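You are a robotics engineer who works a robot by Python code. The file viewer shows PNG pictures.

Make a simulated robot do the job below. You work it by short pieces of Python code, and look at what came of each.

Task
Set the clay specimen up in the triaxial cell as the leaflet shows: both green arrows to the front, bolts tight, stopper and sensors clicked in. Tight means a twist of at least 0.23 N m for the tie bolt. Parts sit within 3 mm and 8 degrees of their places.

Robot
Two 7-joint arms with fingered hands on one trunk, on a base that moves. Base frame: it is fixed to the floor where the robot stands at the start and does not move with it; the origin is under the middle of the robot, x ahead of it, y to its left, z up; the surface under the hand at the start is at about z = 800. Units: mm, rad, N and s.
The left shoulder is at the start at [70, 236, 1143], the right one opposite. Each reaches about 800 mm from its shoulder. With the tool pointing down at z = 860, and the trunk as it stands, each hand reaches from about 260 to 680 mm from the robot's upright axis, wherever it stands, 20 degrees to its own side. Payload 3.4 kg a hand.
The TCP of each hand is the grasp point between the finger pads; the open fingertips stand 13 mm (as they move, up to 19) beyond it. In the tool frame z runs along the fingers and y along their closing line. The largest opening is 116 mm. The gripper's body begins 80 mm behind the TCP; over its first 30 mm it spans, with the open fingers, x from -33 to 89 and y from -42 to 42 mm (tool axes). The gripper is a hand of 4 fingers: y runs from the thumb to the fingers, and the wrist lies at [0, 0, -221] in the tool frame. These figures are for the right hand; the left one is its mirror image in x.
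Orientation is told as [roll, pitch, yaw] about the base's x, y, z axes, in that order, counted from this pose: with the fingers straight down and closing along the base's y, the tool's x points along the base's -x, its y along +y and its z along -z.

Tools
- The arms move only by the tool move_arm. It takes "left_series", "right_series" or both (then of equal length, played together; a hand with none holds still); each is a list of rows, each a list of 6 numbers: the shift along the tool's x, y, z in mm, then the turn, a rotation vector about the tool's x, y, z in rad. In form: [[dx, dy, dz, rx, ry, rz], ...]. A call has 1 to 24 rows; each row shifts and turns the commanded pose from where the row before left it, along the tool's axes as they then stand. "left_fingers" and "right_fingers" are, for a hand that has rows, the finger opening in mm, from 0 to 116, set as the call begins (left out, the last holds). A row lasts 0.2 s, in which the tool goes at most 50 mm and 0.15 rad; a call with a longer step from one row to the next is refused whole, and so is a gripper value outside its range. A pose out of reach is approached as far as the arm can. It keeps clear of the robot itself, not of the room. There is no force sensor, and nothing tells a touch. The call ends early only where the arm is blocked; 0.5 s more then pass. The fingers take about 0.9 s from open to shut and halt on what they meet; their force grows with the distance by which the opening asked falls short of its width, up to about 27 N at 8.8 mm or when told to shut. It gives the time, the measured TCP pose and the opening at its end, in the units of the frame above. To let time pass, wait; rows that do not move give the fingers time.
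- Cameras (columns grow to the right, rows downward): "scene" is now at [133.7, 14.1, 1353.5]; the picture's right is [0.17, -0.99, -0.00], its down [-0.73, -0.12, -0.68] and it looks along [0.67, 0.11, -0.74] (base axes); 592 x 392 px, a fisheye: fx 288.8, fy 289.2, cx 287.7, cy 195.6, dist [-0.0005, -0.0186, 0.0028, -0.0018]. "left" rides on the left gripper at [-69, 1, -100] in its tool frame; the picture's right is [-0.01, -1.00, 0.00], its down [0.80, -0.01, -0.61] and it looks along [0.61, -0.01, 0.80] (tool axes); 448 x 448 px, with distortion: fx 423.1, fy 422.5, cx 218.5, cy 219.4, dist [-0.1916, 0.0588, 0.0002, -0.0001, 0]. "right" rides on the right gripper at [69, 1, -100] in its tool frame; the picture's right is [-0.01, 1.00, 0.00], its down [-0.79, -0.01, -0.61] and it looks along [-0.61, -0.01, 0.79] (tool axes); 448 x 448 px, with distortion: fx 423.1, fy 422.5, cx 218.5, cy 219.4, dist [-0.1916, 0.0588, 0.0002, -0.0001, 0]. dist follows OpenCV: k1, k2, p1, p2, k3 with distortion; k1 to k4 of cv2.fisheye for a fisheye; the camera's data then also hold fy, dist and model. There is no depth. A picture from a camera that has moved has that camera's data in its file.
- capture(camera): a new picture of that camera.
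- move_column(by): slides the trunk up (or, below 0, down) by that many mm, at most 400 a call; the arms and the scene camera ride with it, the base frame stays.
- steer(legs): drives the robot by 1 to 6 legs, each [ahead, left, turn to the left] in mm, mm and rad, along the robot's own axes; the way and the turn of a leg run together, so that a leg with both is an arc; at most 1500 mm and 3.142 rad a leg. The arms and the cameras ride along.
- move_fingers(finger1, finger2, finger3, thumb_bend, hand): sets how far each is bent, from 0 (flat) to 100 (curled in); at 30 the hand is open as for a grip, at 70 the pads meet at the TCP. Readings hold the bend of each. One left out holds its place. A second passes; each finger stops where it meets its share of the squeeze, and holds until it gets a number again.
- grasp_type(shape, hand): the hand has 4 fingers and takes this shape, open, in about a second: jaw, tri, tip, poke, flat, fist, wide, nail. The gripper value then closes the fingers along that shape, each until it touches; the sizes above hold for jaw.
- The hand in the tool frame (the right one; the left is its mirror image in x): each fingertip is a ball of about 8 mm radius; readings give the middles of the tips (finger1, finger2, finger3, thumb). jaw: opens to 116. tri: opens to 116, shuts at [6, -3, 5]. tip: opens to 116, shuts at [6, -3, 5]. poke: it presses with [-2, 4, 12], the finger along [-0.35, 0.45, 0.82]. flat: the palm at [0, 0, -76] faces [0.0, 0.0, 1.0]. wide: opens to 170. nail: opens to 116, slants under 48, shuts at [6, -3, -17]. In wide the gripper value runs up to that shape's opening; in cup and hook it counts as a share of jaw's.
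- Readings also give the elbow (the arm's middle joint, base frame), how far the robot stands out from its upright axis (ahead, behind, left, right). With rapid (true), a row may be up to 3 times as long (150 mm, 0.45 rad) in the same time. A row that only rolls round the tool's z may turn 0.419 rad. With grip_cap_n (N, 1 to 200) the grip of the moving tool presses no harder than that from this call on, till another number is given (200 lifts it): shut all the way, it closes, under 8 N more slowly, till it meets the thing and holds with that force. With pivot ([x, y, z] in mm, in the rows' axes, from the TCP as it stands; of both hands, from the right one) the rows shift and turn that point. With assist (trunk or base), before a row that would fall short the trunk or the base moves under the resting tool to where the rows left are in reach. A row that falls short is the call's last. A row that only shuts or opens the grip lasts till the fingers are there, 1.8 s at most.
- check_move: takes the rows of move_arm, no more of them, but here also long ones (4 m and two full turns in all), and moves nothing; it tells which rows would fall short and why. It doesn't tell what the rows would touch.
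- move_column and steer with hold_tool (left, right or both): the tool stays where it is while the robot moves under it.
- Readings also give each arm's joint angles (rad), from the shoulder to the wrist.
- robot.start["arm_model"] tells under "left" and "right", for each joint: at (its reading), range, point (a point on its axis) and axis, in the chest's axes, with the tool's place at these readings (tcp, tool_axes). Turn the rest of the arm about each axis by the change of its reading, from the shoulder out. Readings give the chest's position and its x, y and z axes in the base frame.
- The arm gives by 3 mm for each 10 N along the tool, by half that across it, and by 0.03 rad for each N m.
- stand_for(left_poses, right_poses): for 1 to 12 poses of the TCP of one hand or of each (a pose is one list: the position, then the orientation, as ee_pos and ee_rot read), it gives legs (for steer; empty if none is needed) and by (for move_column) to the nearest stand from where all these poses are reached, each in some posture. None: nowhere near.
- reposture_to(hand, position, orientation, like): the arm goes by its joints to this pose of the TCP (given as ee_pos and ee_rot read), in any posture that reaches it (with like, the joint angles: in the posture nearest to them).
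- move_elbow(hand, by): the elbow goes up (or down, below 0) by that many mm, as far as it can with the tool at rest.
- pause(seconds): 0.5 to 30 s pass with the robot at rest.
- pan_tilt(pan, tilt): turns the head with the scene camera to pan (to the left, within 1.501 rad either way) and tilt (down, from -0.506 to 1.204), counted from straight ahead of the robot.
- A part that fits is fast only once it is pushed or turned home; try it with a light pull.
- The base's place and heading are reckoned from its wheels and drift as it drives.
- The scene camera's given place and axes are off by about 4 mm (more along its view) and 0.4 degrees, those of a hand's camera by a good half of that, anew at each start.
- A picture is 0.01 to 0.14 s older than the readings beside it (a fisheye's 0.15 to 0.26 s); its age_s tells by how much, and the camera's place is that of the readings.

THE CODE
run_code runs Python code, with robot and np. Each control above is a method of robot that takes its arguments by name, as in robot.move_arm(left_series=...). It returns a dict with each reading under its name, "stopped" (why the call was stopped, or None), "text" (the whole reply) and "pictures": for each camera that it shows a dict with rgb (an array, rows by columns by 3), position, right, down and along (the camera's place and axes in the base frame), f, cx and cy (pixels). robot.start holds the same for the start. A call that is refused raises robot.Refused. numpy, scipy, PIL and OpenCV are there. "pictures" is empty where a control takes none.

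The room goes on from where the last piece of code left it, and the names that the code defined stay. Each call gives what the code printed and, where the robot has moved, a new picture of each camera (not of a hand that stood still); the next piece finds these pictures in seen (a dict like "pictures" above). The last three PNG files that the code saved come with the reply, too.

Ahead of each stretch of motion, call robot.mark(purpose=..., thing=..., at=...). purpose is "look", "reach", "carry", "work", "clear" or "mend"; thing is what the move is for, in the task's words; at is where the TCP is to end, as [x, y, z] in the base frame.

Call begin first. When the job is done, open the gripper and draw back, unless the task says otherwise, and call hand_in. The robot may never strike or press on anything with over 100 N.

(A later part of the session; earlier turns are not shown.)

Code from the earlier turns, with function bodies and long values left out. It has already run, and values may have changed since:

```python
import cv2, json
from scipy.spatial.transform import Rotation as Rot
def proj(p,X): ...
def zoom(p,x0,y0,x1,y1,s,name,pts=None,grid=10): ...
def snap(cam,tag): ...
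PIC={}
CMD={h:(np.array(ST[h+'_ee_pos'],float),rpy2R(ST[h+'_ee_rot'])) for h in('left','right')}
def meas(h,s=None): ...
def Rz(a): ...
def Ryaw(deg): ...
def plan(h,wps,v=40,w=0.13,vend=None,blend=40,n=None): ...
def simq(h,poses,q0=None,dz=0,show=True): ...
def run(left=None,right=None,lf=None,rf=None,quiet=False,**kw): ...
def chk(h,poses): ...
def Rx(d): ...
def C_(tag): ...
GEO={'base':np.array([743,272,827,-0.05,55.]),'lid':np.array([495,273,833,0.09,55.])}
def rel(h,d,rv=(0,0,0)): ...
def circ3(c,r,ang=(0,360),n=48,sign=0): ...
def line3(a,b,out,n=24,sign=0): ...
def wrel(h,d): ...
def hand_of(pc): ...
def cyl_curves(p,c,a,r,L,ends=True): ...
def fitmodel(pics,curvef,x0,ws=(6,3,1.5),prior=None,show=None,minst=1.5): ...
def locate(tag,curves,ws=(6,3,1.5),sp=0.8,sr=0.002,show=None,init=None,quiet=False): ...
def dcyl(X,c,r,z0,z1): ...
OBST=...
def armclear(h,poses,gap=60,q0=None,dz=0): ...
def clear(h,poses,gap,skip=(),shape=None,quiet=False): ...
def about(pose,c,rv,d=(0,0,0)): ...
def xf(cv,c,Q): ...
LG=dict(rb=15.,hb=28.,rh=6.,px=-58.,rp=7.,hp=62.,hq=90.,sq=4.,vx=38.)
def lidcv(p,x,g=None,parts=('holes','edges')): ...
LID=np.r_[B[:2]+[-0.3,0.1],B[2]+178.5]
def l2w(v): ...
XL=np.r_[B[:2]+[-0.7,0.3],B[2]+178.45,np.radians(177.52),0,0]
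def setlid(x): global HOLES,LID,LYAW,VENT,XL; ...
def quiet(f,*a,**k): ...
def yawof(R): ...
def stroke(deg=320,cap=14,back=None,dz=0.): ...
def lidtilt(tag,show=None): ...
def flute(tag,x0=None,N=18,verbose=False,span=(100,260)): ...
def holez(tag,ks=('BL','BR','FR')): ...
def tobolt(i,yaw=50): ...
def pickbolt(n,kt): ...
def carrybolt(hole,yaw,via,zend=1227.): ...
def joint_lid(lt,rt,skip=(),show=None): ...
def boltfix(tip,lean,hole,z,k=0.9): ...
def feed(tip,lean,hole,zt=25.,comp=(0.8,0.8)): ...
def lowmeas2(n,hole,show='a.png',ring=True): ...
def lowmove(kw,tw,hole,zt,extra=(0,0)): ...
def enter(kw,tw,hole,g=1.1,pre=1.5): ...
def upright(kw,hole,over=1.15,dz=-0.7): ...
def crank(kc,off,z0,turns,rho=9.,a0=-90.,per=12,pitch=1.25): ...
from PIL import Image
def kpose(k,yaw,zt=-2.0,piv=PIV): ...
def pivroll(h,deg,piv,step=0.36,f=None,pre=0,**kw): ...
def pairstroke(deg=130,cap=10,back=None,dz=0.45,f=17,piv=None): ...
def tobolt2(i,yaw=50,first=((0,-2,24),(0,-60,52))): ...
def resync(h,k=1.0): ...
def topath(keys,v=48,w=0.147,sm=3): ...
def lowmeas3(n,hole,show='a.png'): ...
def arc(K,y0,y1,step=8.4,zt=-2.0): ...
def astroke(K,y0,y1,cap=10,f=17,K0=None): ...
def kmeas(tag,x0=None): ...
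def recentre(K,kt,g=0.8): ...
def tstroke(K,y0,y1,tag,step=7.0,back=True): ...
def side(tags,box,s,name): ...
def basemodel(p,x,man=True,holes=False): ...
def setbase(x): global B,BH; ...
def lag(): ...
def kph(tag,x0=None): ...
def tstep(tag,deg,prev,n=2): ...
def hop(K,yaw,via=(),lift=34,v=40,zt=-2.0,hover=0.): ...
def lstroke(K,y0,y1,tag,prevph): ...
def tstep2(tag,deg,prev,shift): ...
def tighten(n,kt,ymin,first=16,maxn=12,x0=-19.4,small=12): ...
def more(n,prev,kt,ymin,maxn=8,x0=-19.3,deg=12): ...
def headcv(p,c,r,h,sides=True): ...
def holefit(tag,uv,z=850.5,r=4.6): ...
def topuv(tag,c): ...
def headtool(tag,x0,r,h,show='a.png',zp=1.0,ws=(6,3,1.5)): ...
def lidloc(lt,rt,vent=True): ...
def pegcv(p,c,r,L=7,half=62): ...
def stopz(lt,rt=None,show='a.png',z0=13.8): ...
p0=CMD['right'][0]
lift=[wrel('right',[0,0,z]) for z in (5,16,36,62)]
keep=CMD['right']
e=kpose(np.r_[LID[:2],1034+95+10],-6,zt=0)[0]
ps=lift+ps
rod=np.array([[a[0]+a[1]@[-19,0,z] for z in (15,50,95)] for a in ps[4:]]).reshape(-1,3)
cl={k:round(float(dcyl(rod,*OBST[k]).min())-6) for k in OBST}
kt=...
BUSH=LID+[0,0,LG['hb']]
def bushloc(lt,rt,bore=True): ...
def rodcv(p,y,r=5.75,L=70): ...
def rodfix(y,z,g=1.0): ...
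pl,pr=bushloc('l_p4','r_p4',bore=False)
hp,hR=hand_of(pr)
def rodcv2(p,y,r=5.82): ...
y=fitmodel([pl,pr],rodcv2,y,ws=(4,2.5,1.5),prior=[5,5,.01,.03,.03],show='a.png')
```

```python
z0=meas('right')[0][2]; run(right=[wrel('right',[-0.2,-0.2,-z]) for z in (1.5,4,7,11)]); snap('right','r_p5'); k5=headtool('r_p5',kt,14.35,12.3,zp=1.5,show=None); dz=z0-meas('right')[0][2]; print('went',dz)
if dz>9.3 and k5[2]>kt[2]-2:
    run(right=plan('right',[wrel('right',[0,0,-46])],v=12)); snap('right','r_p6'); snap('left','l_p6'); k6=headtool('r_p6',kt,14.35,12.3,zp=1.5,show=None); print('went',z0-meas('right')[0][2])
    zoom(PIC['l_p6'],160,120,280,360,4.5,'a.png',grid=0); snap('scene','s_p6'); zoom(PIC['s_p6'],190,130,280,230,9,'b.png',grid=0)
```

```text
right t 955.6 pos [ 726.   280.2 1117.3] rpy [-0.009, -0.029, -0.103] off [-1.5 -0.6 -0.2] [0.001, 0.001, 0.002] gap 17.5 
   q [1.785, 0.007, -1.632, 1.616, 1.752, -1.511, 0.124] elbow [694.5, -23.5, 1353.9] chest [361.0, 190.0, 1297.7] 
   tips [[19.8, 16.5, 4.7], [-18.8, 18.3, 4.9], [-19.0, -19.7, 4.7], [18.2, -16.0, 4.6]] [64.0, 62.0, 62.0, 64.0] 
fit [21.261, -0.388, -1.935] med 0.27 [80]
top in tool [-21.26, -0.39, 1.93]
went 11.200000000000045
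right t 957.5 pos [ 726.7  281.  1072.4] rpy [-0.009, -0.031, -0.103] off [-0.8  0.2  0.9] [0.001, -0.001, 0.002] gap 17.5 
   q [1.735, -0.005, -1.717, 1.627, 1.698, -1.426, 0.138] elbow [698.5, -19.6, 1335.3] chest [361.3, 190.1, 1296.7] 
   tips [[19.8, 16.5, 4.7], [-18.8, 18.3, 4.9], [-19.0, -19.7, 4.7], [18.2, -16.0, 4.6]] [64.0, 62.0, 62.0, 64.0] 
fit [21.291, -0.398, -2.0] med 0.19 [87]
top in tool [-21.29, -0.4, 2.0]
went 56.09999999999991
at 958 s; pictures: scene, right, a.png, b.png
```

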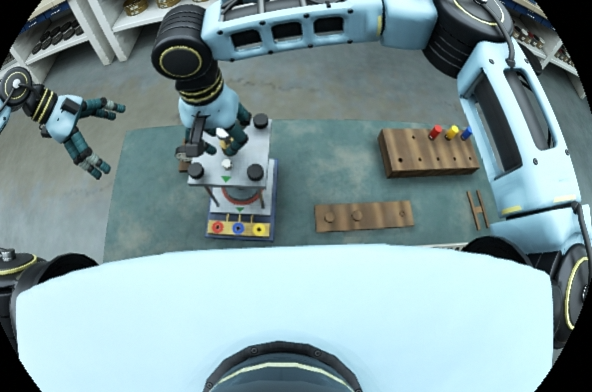

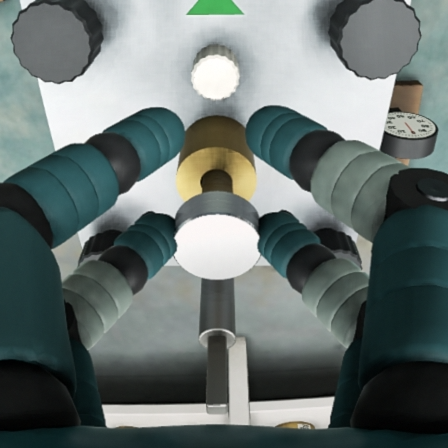

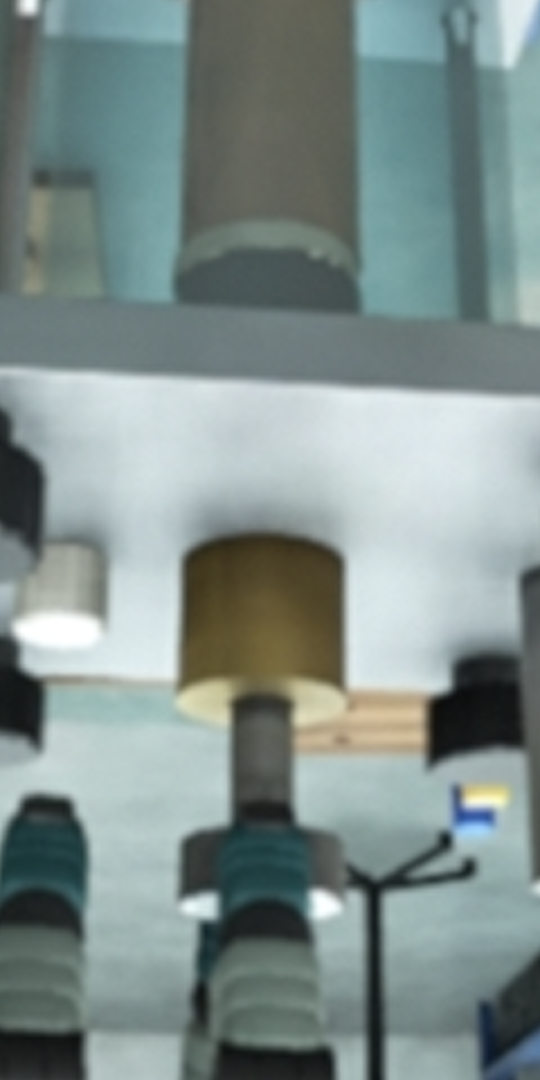

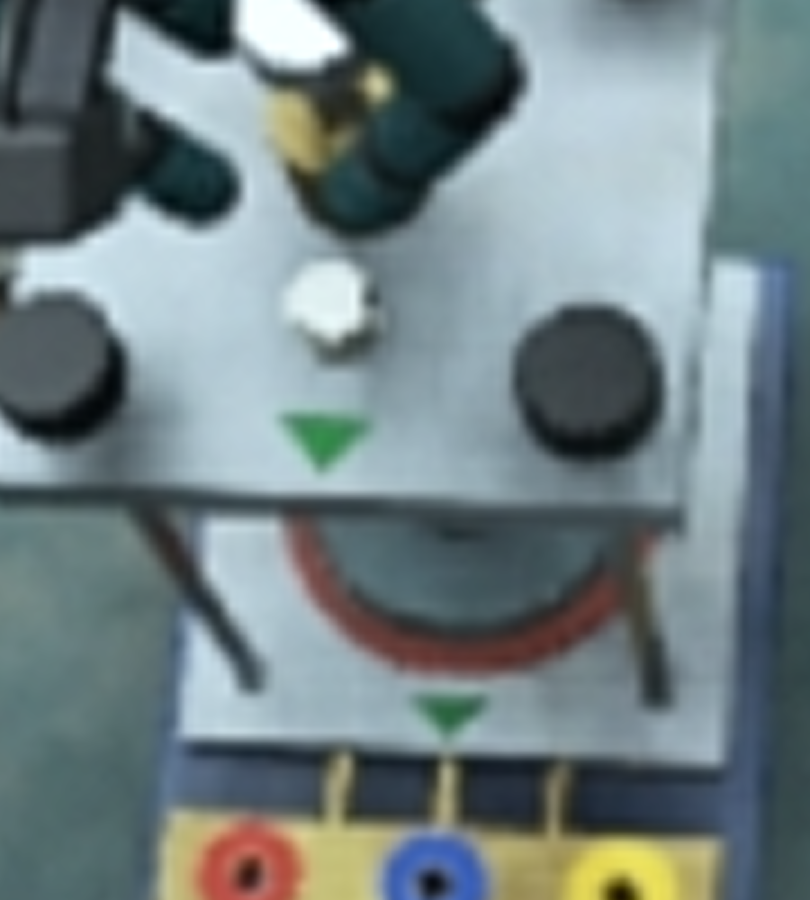

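```python
run(right=[wrel('right',[0,0,-z]) for z in (2,4,5.5,6.5,7.3)]); snap('right','r_p7'); snap('left','l_p7'); k7=headtool('r_p7',kt,14.35,12.3,zp=1.5,show=None); print('went',z0-meas('right')[0][2])
def pistop(lt,z0=1067.,show='a.png'):
    cl=C_(lt)['position']; pl=quiet(locate,lt,lidcv({'position':cl},XL,None,('edges',))+lidcv({'position':cl},XL,None,('bush',))[2:],ws=(3,2,1.5))
    def cv(p,y):
        c=np.r_[y[0],LID[1],y[1]]; v=p['position']-c; az=np.degrees(np.arctan2(v[1],v[0]))
        return [circ3(c-[0,0,12.3],14.6,(az+42,az+80),n=10),circ3(c-[0,0,12.3],14.6,(az-80,az-42),n=10),circ3(c,14.4,(az+100,az+135),n=10),circ3(c,14.4,(az-135,az-100),n=10)]+cyl_curves(p,c-[0,0,6],[0,0,1],14.6,9,ends=False)
    y=quiet(fitmodel,[pl],cv,[LID[0],z0],ws=(4,2.5,1.5),show=show); print(lt,'piston top %.2f (above lid %.2f), dx %.2f'%(y[1],y[1]-LID[2],y[0]-LID[0])); return y[1]
pistop('l_p6',1071,show=None); pistop('l_p7',1066)
```

```text
right t 958.8 pos [ 725.4  279.5 1067.2] rpy [-0.006, -0.032, -0.104] off [-2.1 -1.3  3. ] [0.004, -0.003, 0.001] gap 17.5 
   q [1.724, -0.003, -1.728, 1.628, 1.686, -1.414, 0.14] elbow [696.7, -23.6, 1333.1] chest [360.8, 189.9, 1296.8] 
   tips [[19.8, 16.5, 4.7], [-18.8, 18.3, 4.9], [-19.0, -19.7, 4.7], [18.2, -16.0, 4.6]] [64.0, 62.0, 62.0, 64.0] 
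fit [21.288, -0.413, -1.636] med 0.30 [86]
top in tool [-21.29, -0.41, 1.64]
went 61.299999999999955
l_p6 piston top 1071.98 (above lid 66.79), dx -0.51
l_p7 piston top 1066.15 (above lid 60.96), dx -0.46
at 960 s; pictures: scene, right, a.png
```

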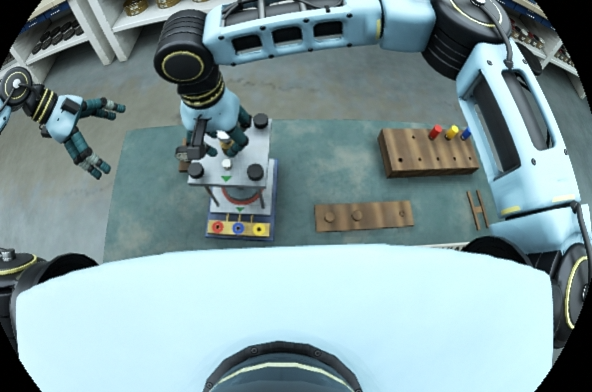

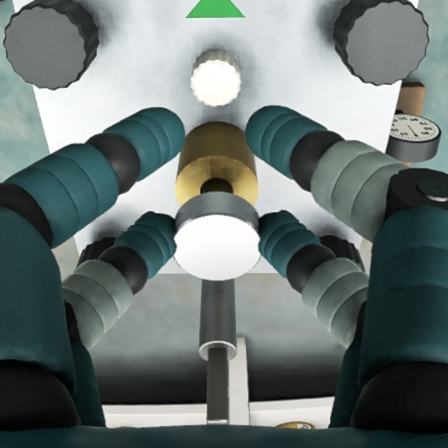

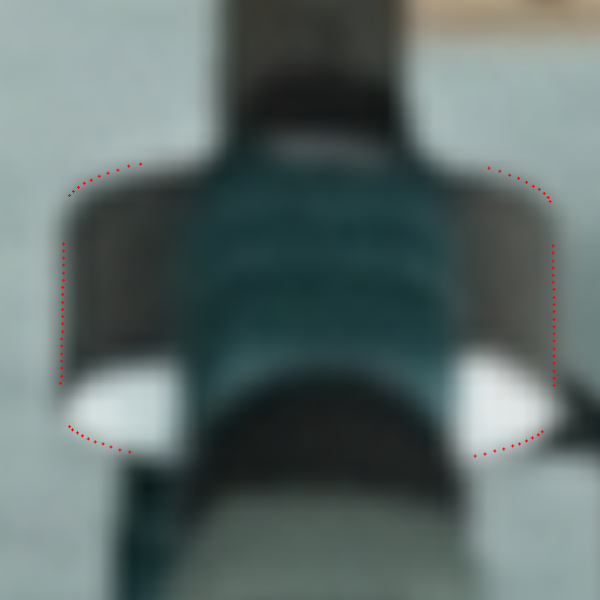

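```python
def vis(X,cam=None,margin=10):
    out=[]
    for t,p in PIC.items():
        if p['cam']=='scene' or (cam and p['cam']!=cam): continue
        q=C_(t); d=(X-q['position'])@q['along']
        if d<30: continue
        v=(X-q['position'])/np.linalg.norm(X-q['position'])
        if v@q['along']<0.8: continue
        u=proj(q,X).reshape(-1)
        if margin<u[0]<448-margin and margin<u[1]<448-margin: out.append((t,u.round().astype(int).tolist(),round(d),q['position'].round().astype(int).tolist()))
    return out
V=vis(np.array([850,422,850.])); print(len(V))
last=None
for v in V:
    if last is None or np.linalg.norm(np.array(v[3])-last)>25: print(v); last=np.array(v[3])
```

```text
146
('L4', [378, 21], 258, [745, 599, 1078])
('R7', [41, 380], 236, [743, 204, 980])
('L7', [378, 22], 258, [746, 600, 1078])
('R8', [32, 402], 223, [743, 205, 964])
('R9', [51, 346], 256, [742, 203, 1004])
('L9', [378, 22], 258, [745, 599, 1077])
('R10', [120, 219], 541, [721, -66, 1081])
('L14', [376, 23], 257, [746, 599, 1076])
('R16', [72, 285], 299, [742, 203, 1059])
('L16', [376, 22], 258, [746, 599, 1077])
('R17', [82, 257], 323, [742, 203, 1089])
('L17', [376, 21], 258, [746, 599, 1077])
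('R18', [82, 257], 323, [742, 203, 1089])
('L18', [376, 21], 258, [746, 599, 1077])
('R19', [43, 368], 243, [742, 203, 989])
('L20', [376, 22], 258, [746, 600, 1077])
('R21', [121, 217], 543, [722, -68, 1083])
('L39', [377, 21], 259, [745, 599, 1079])
('R40', [80, 268], 313, [743, 204, 1077])
('L40', [379, 22], 258, [744, 599, 1078])
('R42', [76, 280], 304, [743, 203, 1065])
('L42', [379, 22], 258, [744, 599, 1078])
('r_ring6', [121, 176], 285, [715, 161, 865])
('r_tube3', [303, 166], 451, [681, 245, 1244])
('r_tube4', [332, 261], 332, [680, 245, 1094])
('r_lid0', [132, 213], 560, [734, -80, 1097])
('l_lid7', [427, 141], 325, [672, 283, 1145])
('r_lid7', [133, 213], 560, [734, -80, 1097])
('l_lid8', [418, 158], 318, [668, 272, 1120])
('r_lid8', [133, 213], 560, [734, -80, 1097])
('l_lid9', [419, 158], 318, [668, 272, 1120])
('r_lid9', [133, 213], 560, [734, -80, 1097])
('l_lid10', [416, 158], 319, [668, 273, 1120])
('r_lid10', [132, 213], 560, [734, -80, 1097])
('r_b17', [409, 183], 333, [613, 377, 1130])
('r_b26', [341, 229], 356, [620, 339, 1128])
('r_b27', [433, 154], 310, [634, 373, 1128])
('r_b31', [197, 257], 373, [633, 294, 1127])
('r_b33', [119, 240], 361, [652, 275, 1128])
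('r_b34', [20, 119], 347, [699, 264, 1181])
('r_c3', [59, 97], 495, [862, 157, 1335])
('r_c8', [394, 235], 365, [719, 176, 1133])
('r_c9', [174, 256], 419, [793, 143, 1163])
('r_n2', [422, 217], 350, [713, 186, 1132])
('r_d3', [330, 176], 568, [598, 196, 1335])
('r_d6', [335, 185], 546, [595, 199, 1307])
('r_d7', [363, 258], 432, [596, 200, 1163])
('r_d9', [371, 277], 411, [595, 198, 1134])
('r_e8', [370, 11], 261, [738, 394, 1140])
('r_e11', [371, 78], 281, [721, 365, 1133])
('r_f5', [369, 20], 253, [745, 389, 1128])
('r_g0', [262, 318], 429, [614, 172, 1129])
('r_g1_1', [388, 280], 394, [597, 212, 1128])
('r_h1', [434, 204], 341, [710, 192, 1129])
('r_h4_1', [133, 282], 395, [808, 127, 1128])
('r_h4_2', [193, 294], 405, [783, 127, 1130])
('r_h4_4', [316, 280], 392, [739, 146, 1128])
('r_h4_5', [371, 255], 376, [720, 164, 1130])
('r_i0', [146, 255], 375, [638, 271, 1129])
('r_i1_2', [253, 263], 380, [612, 311, 1129])
('r_i1_4', [347, 234], 358, [609, 353, 1128])
('r_i1_5', [391, 199], 339, [614, 378, 1129])
('r_j0', [371, 54], 265, [733, 376, 1127])
('r_k0', [386, 279], 396, [596, 213, 1129])
('r_m3', [387, 210], 369, [617, 293, 1148])
('r_m5', [398, 225], 348, [619, 292, 1122])
('r_p3', [366, 126], 420, [657, 288, 1242])
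('r_p5', [378, 129], 399, [653, 288, 1216])
('r_p6', [393, 151], 363, [654, 288, 1171])
at 960 s; pictures: none, as the robot has not moved
```

```python
def tile(tags,X,half,name,size=520,rot=True):
    ims=[]
    for t in tags:
        q=C_(t); u=proj(q,X).reshape(-1); h=half*q['f']/((X-q['position'])@q['along']); s=size/2/h
        M=np.array([[s,0,size/2-s*u[0]],[0,s,size/2-s*u[1]]]); im=cv2.warpAffine(PIC[t]['rgb'],M,(size,size),flags=cv2.INTER_CUBIC)
        if rot: im=im[::-1,::-1].copy()
        cv2.putText(im,t,(5,20),0,0.7,(255,0,0),2); ims.append(im)
    while len(ims)%3: ims.append(np.zeros_like(ims[0]))
    Image.fromarray(np.vstack([np.hstack(ims[i:i+3]) for i in range(0,len(ims),3)])).save(name)
tile(['R7','R19','r_ring6','R9','r_e11','r_j0','r_f3','r_b27','r_i1_5'],np.array([848,422,850.]),62,'a.png')
```

```text
at 960 s; pictures: a.png
```

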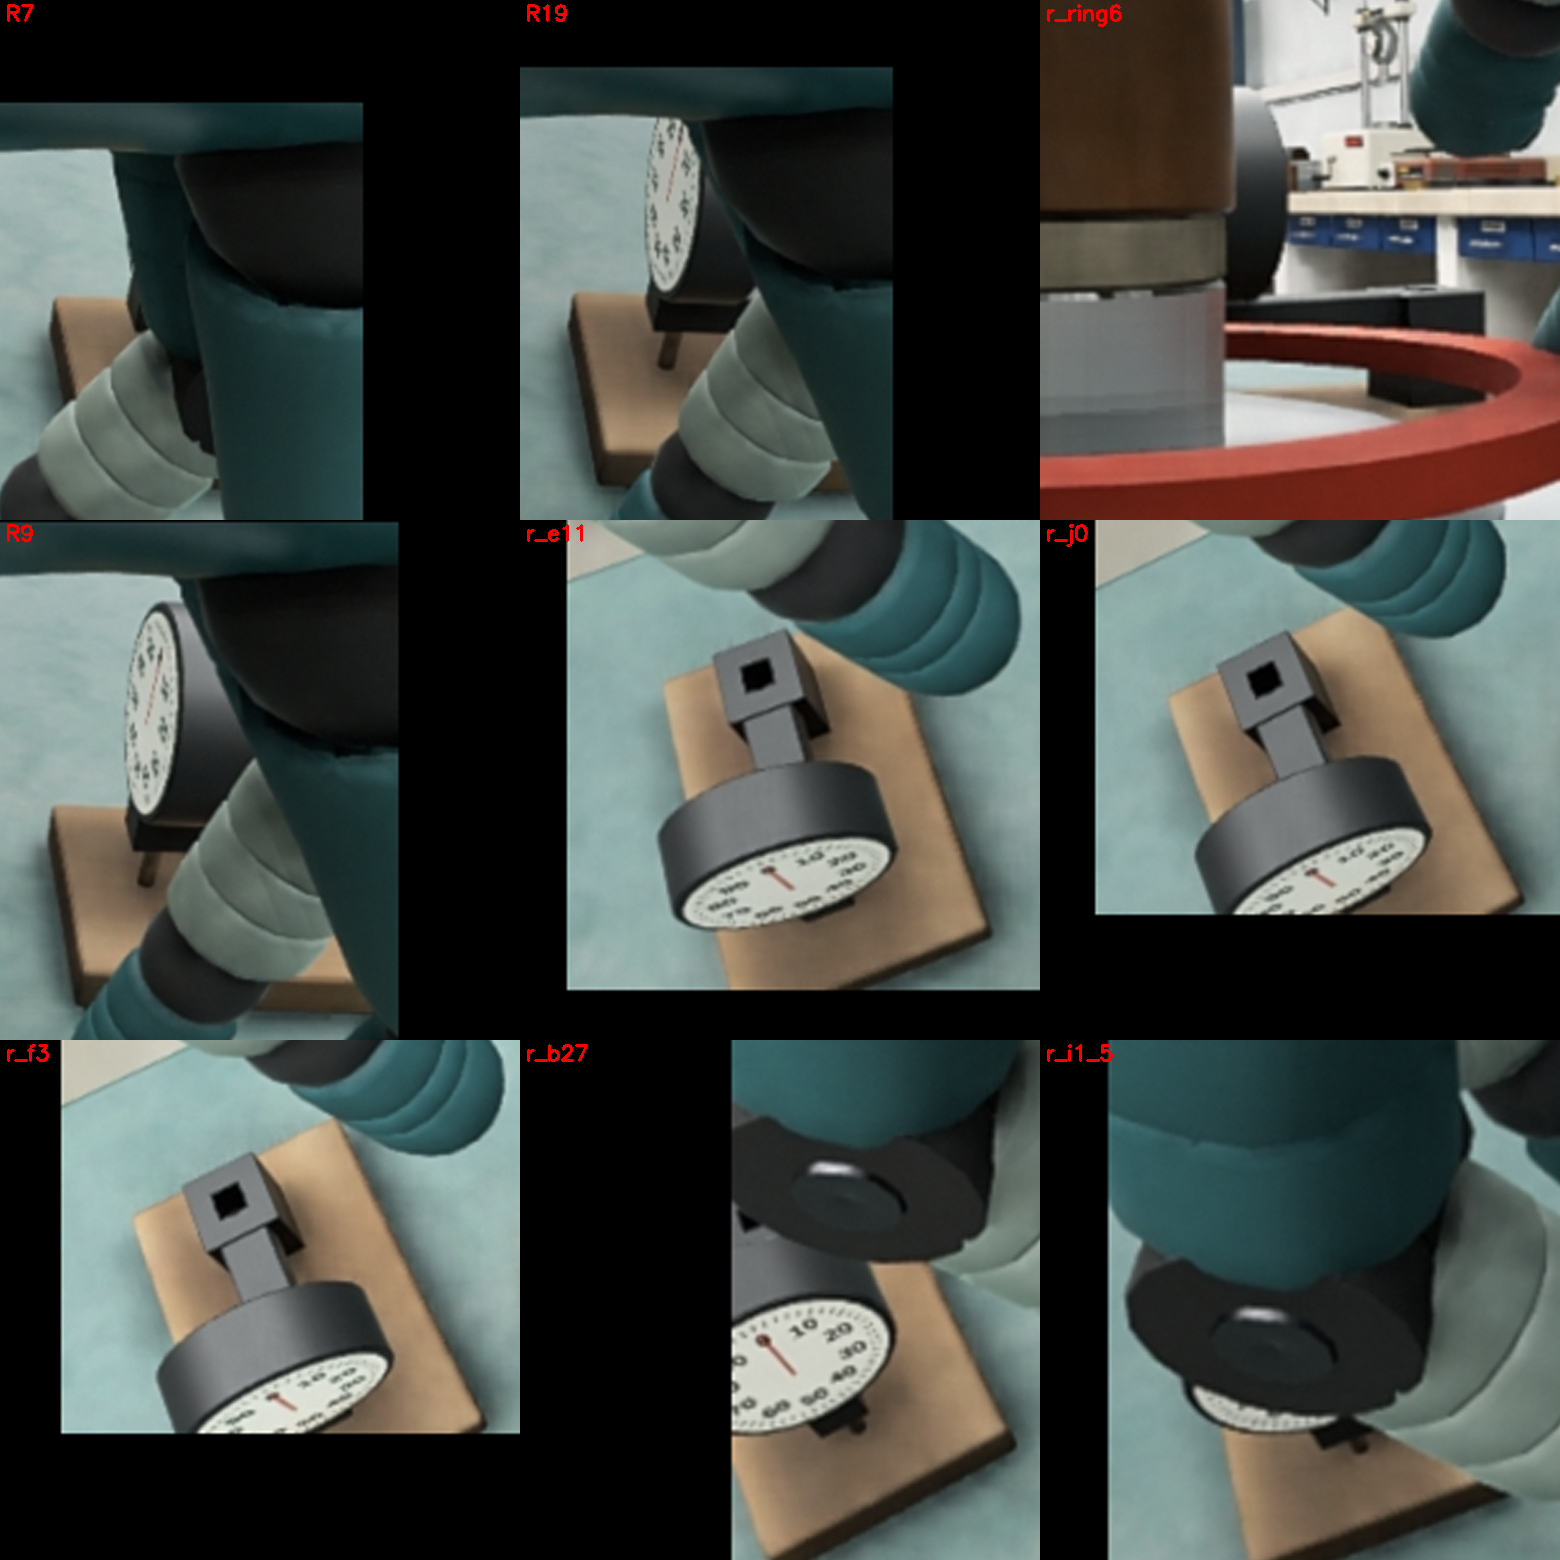

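```python
def sq(c,h,z,n=10,sign=0,sides=(0,1,2,3),hy=None):
    cv=[]; hy=h if hy is None else hy
    for k in sides:
        Q=Rz(k*np.pi/2); a,b=(h,hy) if k%2==0 else (hy,h); cv.append(line3(np.r_[c,z]+Q@[a,-b*.85,0],np.r_[c,z]+Q@[a,b*.85,0],Q@[1,0,0],n=n,sign=sign))
    return cv
def circx(c,r,ang=(0,360),n=48,sign=0):
    th=np.radians(np.linspace(ang[0],ang[1],n,endpoint=False)); e=np.c_[0*th,np.cos(th),np.sin(th)]
    return (np.array(c,float)+r*e,np.c_[0*th,-np.sin(th),np.cos(th)],e,sign)
DG=dict(hb=11.,hh=4.3,xf=-68.,xb=-48.,zc=25.,r=27.,rf=25.)
def diallocal(cl,g,parts=('top','hole','face','body')):
    cv=[]
    if 'top' in parts: cv+=sq([0,0],g['hb'],0,sides=(0,1,3))
    if 'hole' in parts: cv+=sq([0,0],g['hh'],0,n=6,sign=1)
    c=np.array([g['xf'],0,g['zc']]); cb=np.array([g['xb'],0,g['zc']]); a=np.degrees(np.arctan2(cl[2]-c[2],cl[1]))
    if 'face' in parts and cl[0]<g['xf']: cv.append(circx(c,g['rf'],sign=-1))
    if 'body' in parts:
        cv+=cyl_curves({'position':cl},(c+cb)/2,[1,0,0],g['r'],(g['xb']-g['xf'])*.8,ends=False)
        if cl[0]<g['xb']: cv.append(circx(cb,g['r'],(a-65,a+65),n=30))
    return cv
def dialcv(p,x,g=None,parts=('top','hole','face','body')):
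    Q=Rot.from_rotvec([x[4],x[5],0]).as_matrix()@Rz(x[3]); return xf(diallocal(Q.T@(p['position']-x[:3]),g or DG,parts),x[:3],Q)
keys=['hb','hh','xf','xb','zc','r','rf']
tags=['r_e11','r_f3','r_j0','R9','r_p3','r_p5','r_n0']
for t in tags: print(t,proj(C_(t),np.array([[884.4,422.2,841],[818,423,866]])).round().tolist())
x0=np.r_[884.4,422.2,841,-0.05,0,0]
ims=[]
for t in tags:
    q=C_(t); A=proj(q,np.vstack([c[0] for c in dialcv(q,x0)])); u=(A.max(0)+A.min(0))/2; h=np.abs(A-u).max()*1.3
    ims.append(cv2.resize(zoom(q,u[0]-h,u[1]-h,u[0]+h,u[1]+h,400/2/h,'a.png',pts=A,grid=0),(400,400)))
ims.append(ims[0]*0); Image.fromarray(np.vstack([np.hstack(ims[:4]),np.hstack(ims[4:])])).save('a.png')
```

```text
r_e11 [[380.0, 114.0], [367.0, 41.0]]
r_f3 [[387.0, 90.0], [363.0, 15.0]]
r_j0 [[385.0, 91.0], [360.0, 15.0]]
R9 [[7.0, 333.0], [95.0, 370.0]]
r_p3 [[361.0, 151.0], [374.0, 102.0]]
r_p5 [[372.0, 154.0], [388.0, 105.0]]
r_n0 [[142.0, 250.0], [207.0, 265.0]]
at 960 s; pictures: a.png
```

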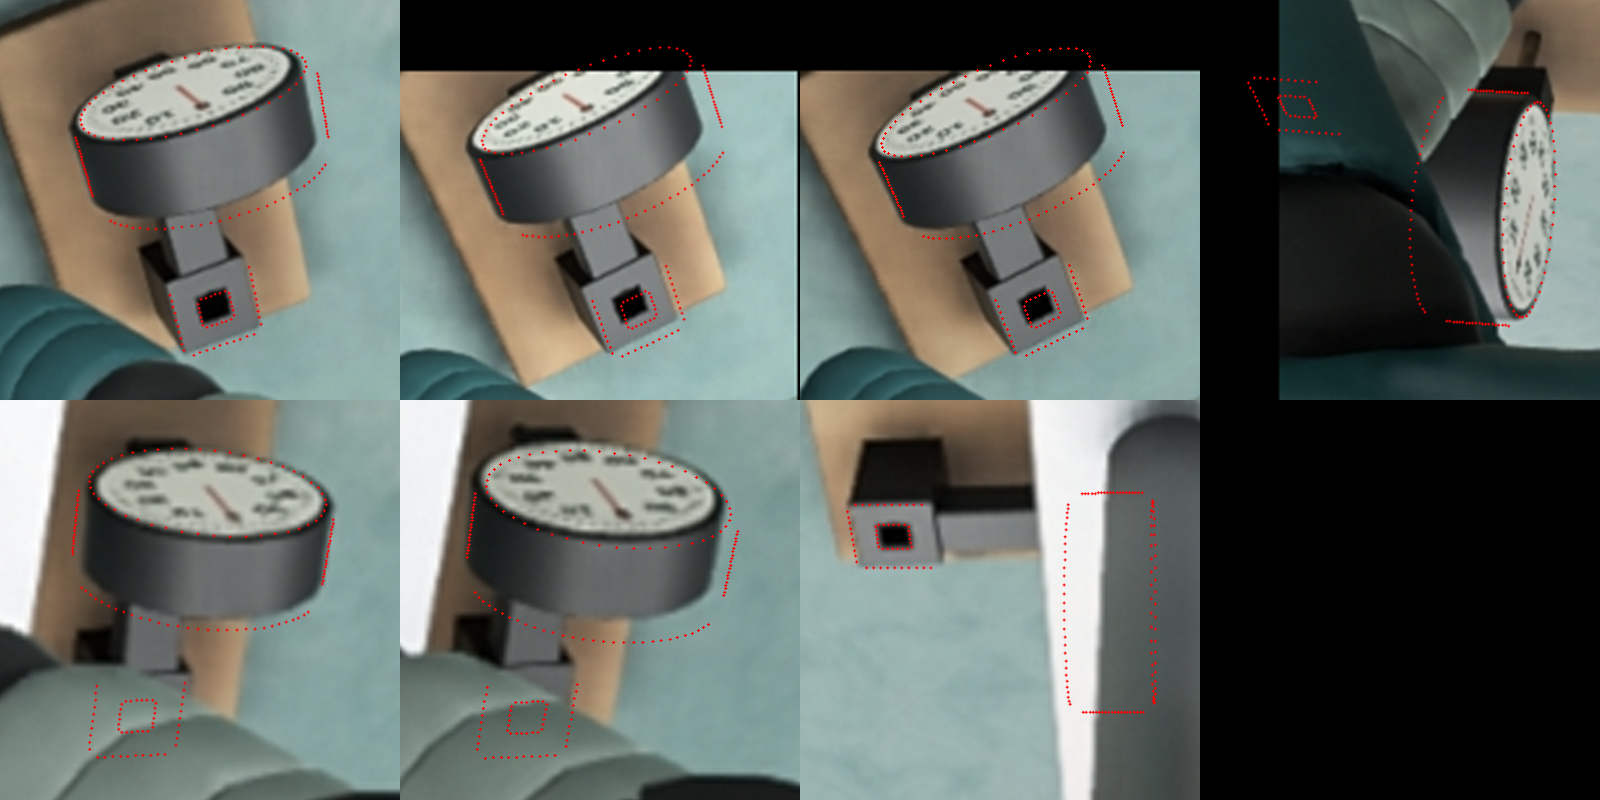

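```python
PARTS={'r_e11':('top','hole','face','body'),'r_n0':('top','hole'),'R9':('face',),'r_p3':('face','body'),'R19':('face',),'r_j0':('top','hole','body')}
def cf(p,y):
    g=dict(zip(keys,y[4:11])); i=list(PARTS).index(p['tag']); off=y[11+2*i:13+2*i]
    return dialcv(p,np.r_[y[:3]+off[0]*p['right']+off[1]*p['down'],y[3],0,0],g,PARTS[p['tag']])
y0=np.r_[884.4,422.2,841,-0.05,10.7,4.3,-68,-50,25,26.5,25,np.zeros(12)]
y=fitmodel([C_(t) for t in PARTS],cf,y0,ws=(5,3,2,1.5),prior=[5,5,5,.1,1,1,5,5,4,2,2]+[0.15]*12,show='a.png')
im=np.array(Image.open('a.png')); Image.fromarray(np.vstack([im[:,:1800],im[:,1800:]])).resize((1500,1000)).save('a.png')
DG.update(dict(zip(keys,y[4:11]))); XD=np.r_[y[:4],0,0]; print({k:round(v,2) for k,v in DG.items()},XD,np.degrees(XD[3]))
q=C_('r_n0'); zoom(q,120,185,190,270,12,'b.png',grid=0,pts=np.vstack([proj(q,xf(sq([0,0],DG['hb'],z),XD[:3],Rz(XD[3]))[3][0]) for z in (0,-10,-20,-25,-30)]))
```

```text
fit [883.627, 421.437, 842.287, -0.028, 10.922, 4.136, -67.245, -49.459, 24.41, 25.729, 23.482, -0.028, -1.089, -0.125, -0.517, -0.075, 0.012, 2.656, -0.096, -0.002, 0.085, -1.071, -1.229] med 0.12 [171, 54, 45, 117, 32, 118]
{'hb': np.float64(10.92), 'hh': np.float64(4.14), 'xf': np.float64(-67.25), 'xb': np.float64(-49.46), 'zc': np.float64(24.41), 'r': np.float64(25.73), 'rf': np.float64(23.48)} [883.6 421.4 842.3  -0.    0.    0. ] -1.620499392370606
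at 960 s; pictures: a.png, b.png
```

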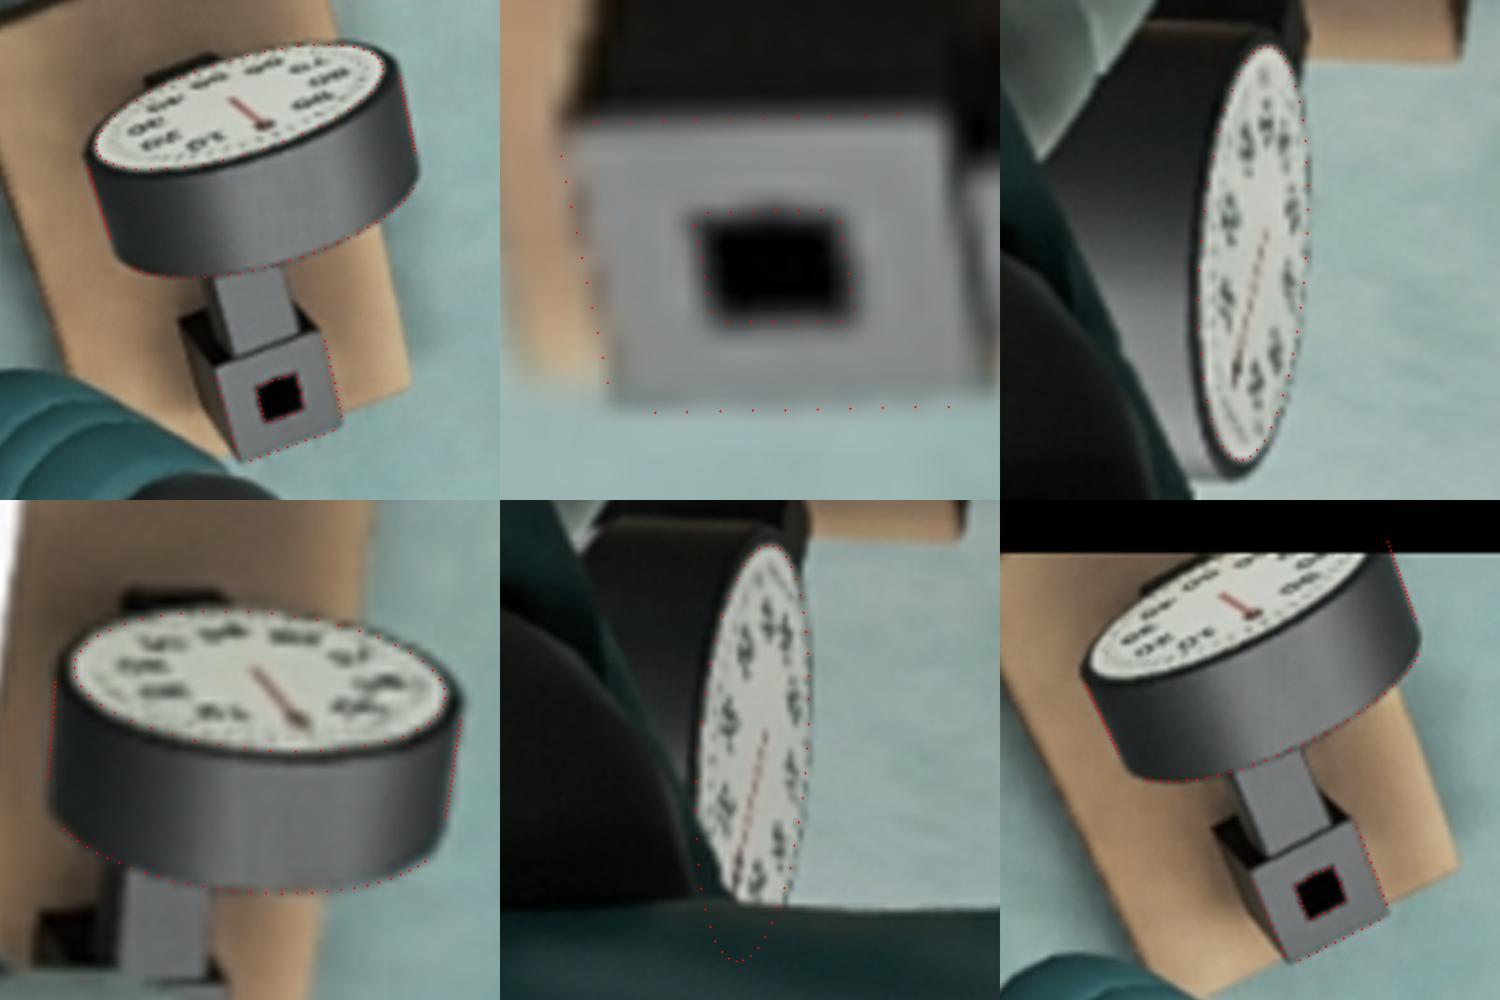

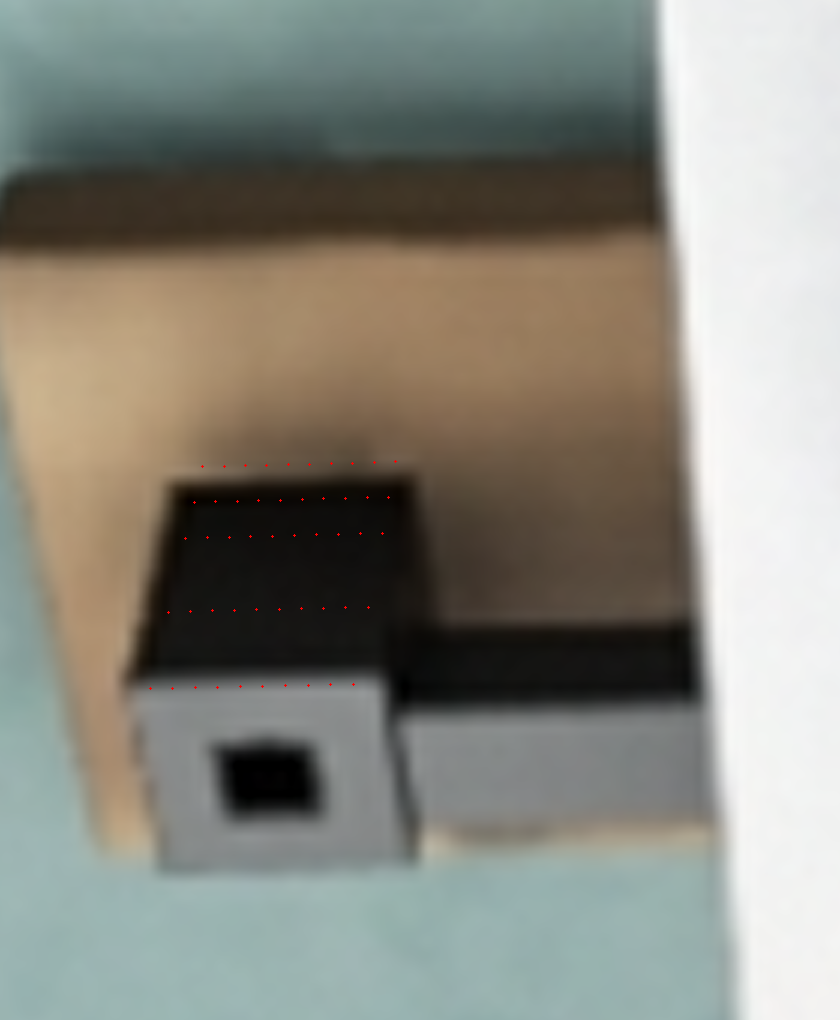

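```python
OBST['piston']=(LID[:2],15,LID[2]+28,1067); QD=Rz(XD[3]); yd=np.degrees(XD[3])
OBST.pop('dial'); OBST.pop('socket')
def dgrip(X,z=0.): return (X[:3]+Rz(X[3])@[-15.5,0,-1.5+z],Ryaw(np.degrees(X[3])))
OBST['dial']=((XD[:3]+QD@[-66,0,0])[:2],20,800,893)
hov=dgrip(XD,32)
pL=plan('left',[(hov[0]+[-35,45,110],Rx(-8)@Ryaw(yd+24)),(hov[0]+[0,3,28],Ryaw(yd+3)),hov],v=30,w=0.13)
ROB2=(np.array([792,105,1128.]),Rx(27.6)@Ryaw(88))
p0=CMD['right'][0]; pR=[CMD['right']]+plan('right',[(p0+[0,0,28],CMD['right'][1]),(p0+[5,-70,55],Rx(6)@Ryaw(18)),ROB2],v=30,w=0.13,blend=15)
print(len(pL),len(pR)); clear('left',pL,56); clear('right',pR[:4],44,skip=('piston',)); clear('right',pR[3:],116); armclear('left',pL); armclear('right',pR); chk('left',pL+[dgrip(XD)]); chk('right',pR)
_=simq('left',pL+[dgrip(XD)]); _=simq('right',pR)
post=l2w([-58.4,0,92]); XP=np.r_[post+[0,0,27.5+10],GEO['base'][3],0,0]; _=simq('left',[dgrip(XD),dgrip(XD,150),dgrip(XD,300),dgrip(XP),dgrip(XP,-40)],q0=_[0][0]*0+simq('left',pL,show=False)[-1][0])
```

```text
15 17
clearance {'kBL': (47, 10), 'dial': (15, 12), 'lid': (31, 11)}
clearance {'post': (42, 3), 'bush': (21, 0), 'kFL': (25, 0), 'kBR': (48, 0), 'kFR': (26, 0), 'kBL': (47, 0), 'stopper': (36, 0), 'lid': (45, 0)}
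clearance {'piston': (34, 0)}
left leaflet clearance (339, 'upper arm', 14) max ik err 0.0 end q [0.79, 0.65, -1.02, 1.37, -2.16, 1.46, -1.01] elbow [ 605.  569. 1143.]
right leaflet clearance (156, 'upper arm', 16) max ik err 0.0 end q [1.55, 0.9, -1.46, 1.96, 1.84, -1.24, -2.09] elbow [ 616. -245. 1296.]
check: every row is in reach
left fingertips at the last pose, as now bent (base frame): [[887.0, 487.0, 837.0], [849.0, 489.0, 838.0], [845.0, 357.0, 837.0], [882.0, 355.0, 836.0]]
check: every row is in reach
right fingertips at the last pose, as now bent (base frame): [[775.0, 91.0, 1115.0], [773.0, 124.0, 1133.0], [812.0, 123.0, 1132.0], [807.0, 91.0, 1115.0]]
   0 [ 752.9  507.5 1079.1] [0.47, 1.53, -0.51, 1.94, -1.18, 1.39, 0.28] err 0.0 elbow [ 464.  697. 1285.]
   4 [ 788.6  489.4 1036.3] [0.61, 1.18, -0.59, 1.83, -1.56, 1.61, -0.07] err 0.0 elbow [ 519.  671. 1212.]
   8 [824.3 471.2 993.1] [0.71, 0.99, -0.74, 1.74, -1.83, 1.62, -0.51] err 0.0 elbow [ 555.  642. 1184.]
   12 [863.8 429.5 905.1] [0.8, 0.71, -0.98, 1.47, -2.12, 1.53, -0.92] err 0.0 elbow [ 601.  583. 1152.]
   15 [868.1 421.9 840.8] [0.76, 0.6, -1.04, 1.28, -2.19, 1.39, -1.04] err 0.0 elbow [ 605.  559. 1133.]
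   0 [ 727.5  280.8 1064.2] [1.72, -0.02, -1.73, 1.6, 1.69, -1.42, 0.12] err 0.0 elbow [ 696.  -16. 1333.]
   4 [ 731.3  228.  1112.6] [1.76, 0.26, -1.63, 1.82, 1.73, -1.43, -0.24] err 0.0 elbow [ 692.  -91. 1346.]
   8 [ 750.6  178.5 1121.9] [1.71, 0.54, -1.58, 1.99, 1.68, -1.36, -0.81] err 0.0 elbow [ 671. -166. 1332.]
   12 [ 773.8  137.4 1125.3] [1.63, 0.78, -1.52, 2.03, 1.72, -1.26, -1.49] err 0.0 elbow [ 639. -220. 1311.]
   16 [ 792.  105. 1128.] [1.55, 0.9, -1.46, 1.96, 1.84, -1.24, -2.09] err 0.0 elbow [ 616. -245. 1296.]
   0 [868.1 421.9 840.8] [0.76, 0.6, -1.04, 1.28, -2.19, 1.39, -1.04] err 0.0 elbow [ 605.  559. 1133.]
   1 [868.1 421.9 990.8] [0.92, 0.73, -0.93, 1.58, -2.04, 1.73, -0.93] err 0.0 elbow [ 615.  588. 1178.]
   2 [ 868.1  421.9 1140.8] [1.26, 0.74, -0.94, 1.6, -1.81, 1.99, -0.86] err 0.0 elbow [ 642.  591. 1246.]
   3 [ 789.1  274.1 1133.2] [1.28, 0.5, -1.07, 1.84, -1.73, 1.98, -0.41] err 0.0 elbow [ 675.  532. 1238.]
   4 [ 789.1  274.1 1093.2] [1.21, 0.52, -1.12, 1.86, -1.81, 1.91, -0.43] err 0.0 elbow [ 668.  538. 1221.]
at 960 s; pictures: scene
```

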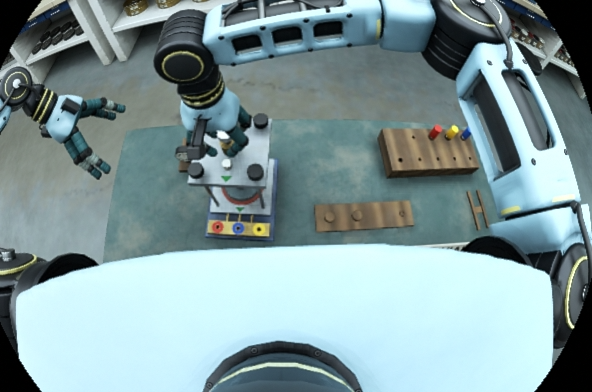

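```python
print(robot.start['arm_model']['left']['range'])
c=clear('right',pR,116,skip=('piston',))
pR=[CMD['right']]+plan('right',[(p0+[0,0,28],CMD['right'][1]),(p0+[5,-70,55],Rx(6)@Ryaw(18)),ROB2],v=30,w=0.13,blend=15)
pL=[CMD['left']]+plan('left',[(hov[0]+[-35,45,110],Rx(-8)@Ryaw(yd+24)),(hov[0]+[0,3,28],Ryaw(yd+3)),hov],v=30,w=0.13,n=16)
robot.mark(purpose='reach',thing='dial gauge',at=[float(v) for v in dgrip(XD)[0]])
run(left=pL,right=pR,lf=56,rf=116,grip_cap_n=200)
snap('left','l_q0'); snap('right','r_q0')
Image.fromarray(np.hstack([PIC['l_q0']['rgb'],PIC['r_q0']['rgb']])).resize((1792,896),Image.LANCZOS).save('a.png')
```

```text
[[-1.15192, 2.96706], [-0.40143, 2.56563], [-2.56563, 2.56563], [0.03491, 2.51327], [-2.86234, 2.86234], [-2.00713, 2.00713], [-3.00197, 3.00197]]
clearance {'bush': (48, 0), 'kFL': (21, 0), 'kBR': (44, 0), 'kFR': (22, 0), 'kBL': (43, 0), 'lid': (44, 0)}
left t 965.9 pos [867.  423.6 872.7] rpy [0.007, 0.001, -0.034] off [-1.1  1.7 -0.1] [0.007, 0.001, -0.006] gap 55.1 
   q [0.791, 0.672, -1.044, 1.4, -2.15, 1.459, -0.997] elbow [602.3, 570.4, 1145.3] chest [361.7, 188.4, 1297.9] 
   tips [[-18.8, 36.0, 4.0], [19.6, 36.5, 5.1], [19.3, -36.3, 5.1], [-17.4, -36.3, 5.3]] [51.0, 51.0, 51.0, 51.0] 
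right t 965.9 pos [ 791.4  104.8 1127. ] rpy [0.019, -0.477, 1.535] off [-0.6 -0.2 -1. ] [-0.004, 0.001, 0.004] gap 116.1 
   q [1.543, 0.904, -1.45, 1.977, 1.831, -1.25, -2.072] elbow [617.4, -248.6, 1297.2] chest [361.7, 188.4, 1297.9] 
   tips [[19.3, 65.9, 5.2], [-19.3, 65.1, 4.3], [-18.4, -65.0, 5.5], [18.2, -65.8, 4.9]] [30.0, 30.0, 30.0, 30.0]
at 966 s; pictures: scene, right, left, a.png
```

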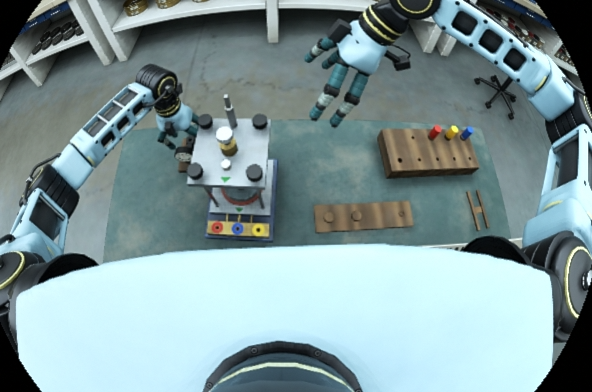

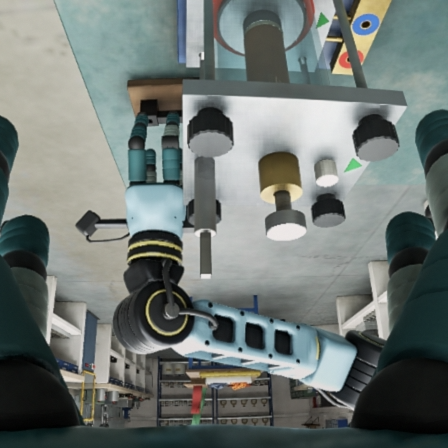

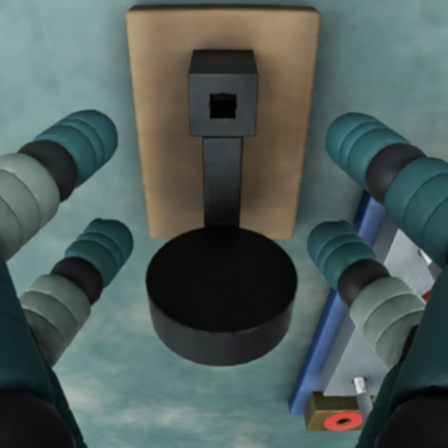

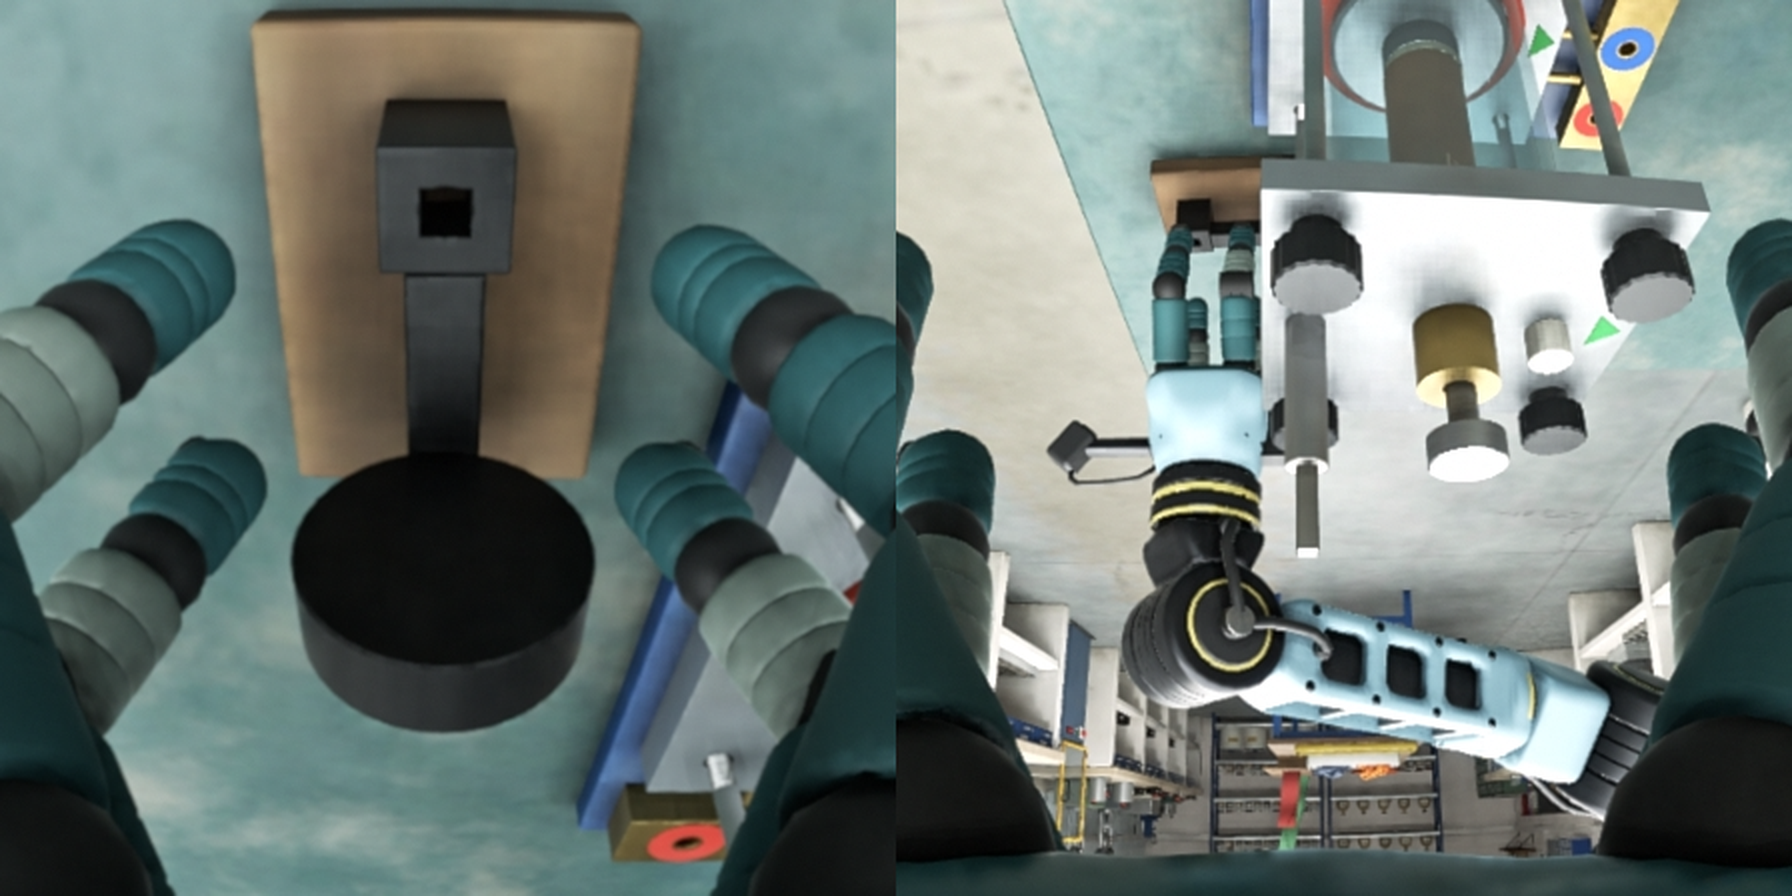

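```python
DG.update(H=27.5,wb=6.5,zb=-1.0)
def dialback(cl,g,parts):
    cv=[]; h=g['hb']
    if 'top' in parts: cv+=sq([0,0],h,0,sides=(0,1,3),n=12)
    if 'hole' in parts: cv+=sq([0,0],g['hh'],0,n=8,sign=1)
    if 'bot' in parts: cv+=sq([0,0],h,-g['H'],sides=(0,),n=14)+[line3([h,s*h,-3],[h,s*h,-g['H']+2],[0,s,0],n=10) for s in(1,-1)]
    if 'bar' in parts: cv+=[line3([-13,s*g['wb'],g['zb']],[-47,s*g['wb'],g['zb']],[0,s,0],n=14) for s in(1,-1)]
    c=np.array([g['xf'],0,g['zc']]); cb=np.array([g['xb'],0,g['zc']])
    if 'back' in parts: cv+=[circx(cb,g['r'],(-60,35),n=20),circx(cb,g['r'],(145,240),n=20),circx(c+[0.4,0,0],g['r'],(35,145),n=30),circx(cb,g['r'],(50,130),n=20)]
    return cv
def dialcv2(p,x,g=None,parts=('top','hole','bot','bar','back')):
    Q=Rot.from_rotvec([x[4],x[5],0]).as_matrix()@Rz(x[3]); return xf(dialback(Q.T@(p['position']-x[:3]),g or DG,parts),x[:3],Q)
q=C_('l_q0'); x=fitmodel([q],dialcv2,XD,ws=(10,6,3,1.5),prior=[5,5,3,.1,.005,.005],show='a.png'); print(x[:3]-XD[:3],np.degrees(x[3:]))
k2=['hb','hh','H','wb','xb','r','zc']
y=fitmodel([q],lambda p,y:dialcv2(p,np.r_[y[:4],0,0],dict(DG,**dict(zip(k2,y[4:])))),np.r_[x[:4],[DG[k] for k in k2]],ws=(3,1.5),prior=[3,3,.5,.1,.3,.5,2,1,1,.5,1],show='b.png')
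p,R=meas('left'); print('socket in tool',R.T@(y[:3]-p))
```

```text
fit [883.645, 423.202, 841.66, -0.03, 0.004, 0.018] med 0.24 [200]
[ 0.   1.8 -0.6] [-1.7  0.2  1. ]
fit [883.729, 423.252, 841.746, -0.029, 10.882, 4.2, 28.598, 7.011, -48.814, 25.392, 25.422] med 0.15 [214]
socket in tool [-16.8   0.   30.9]
at 966 s; pictures: a.png, b.png
```

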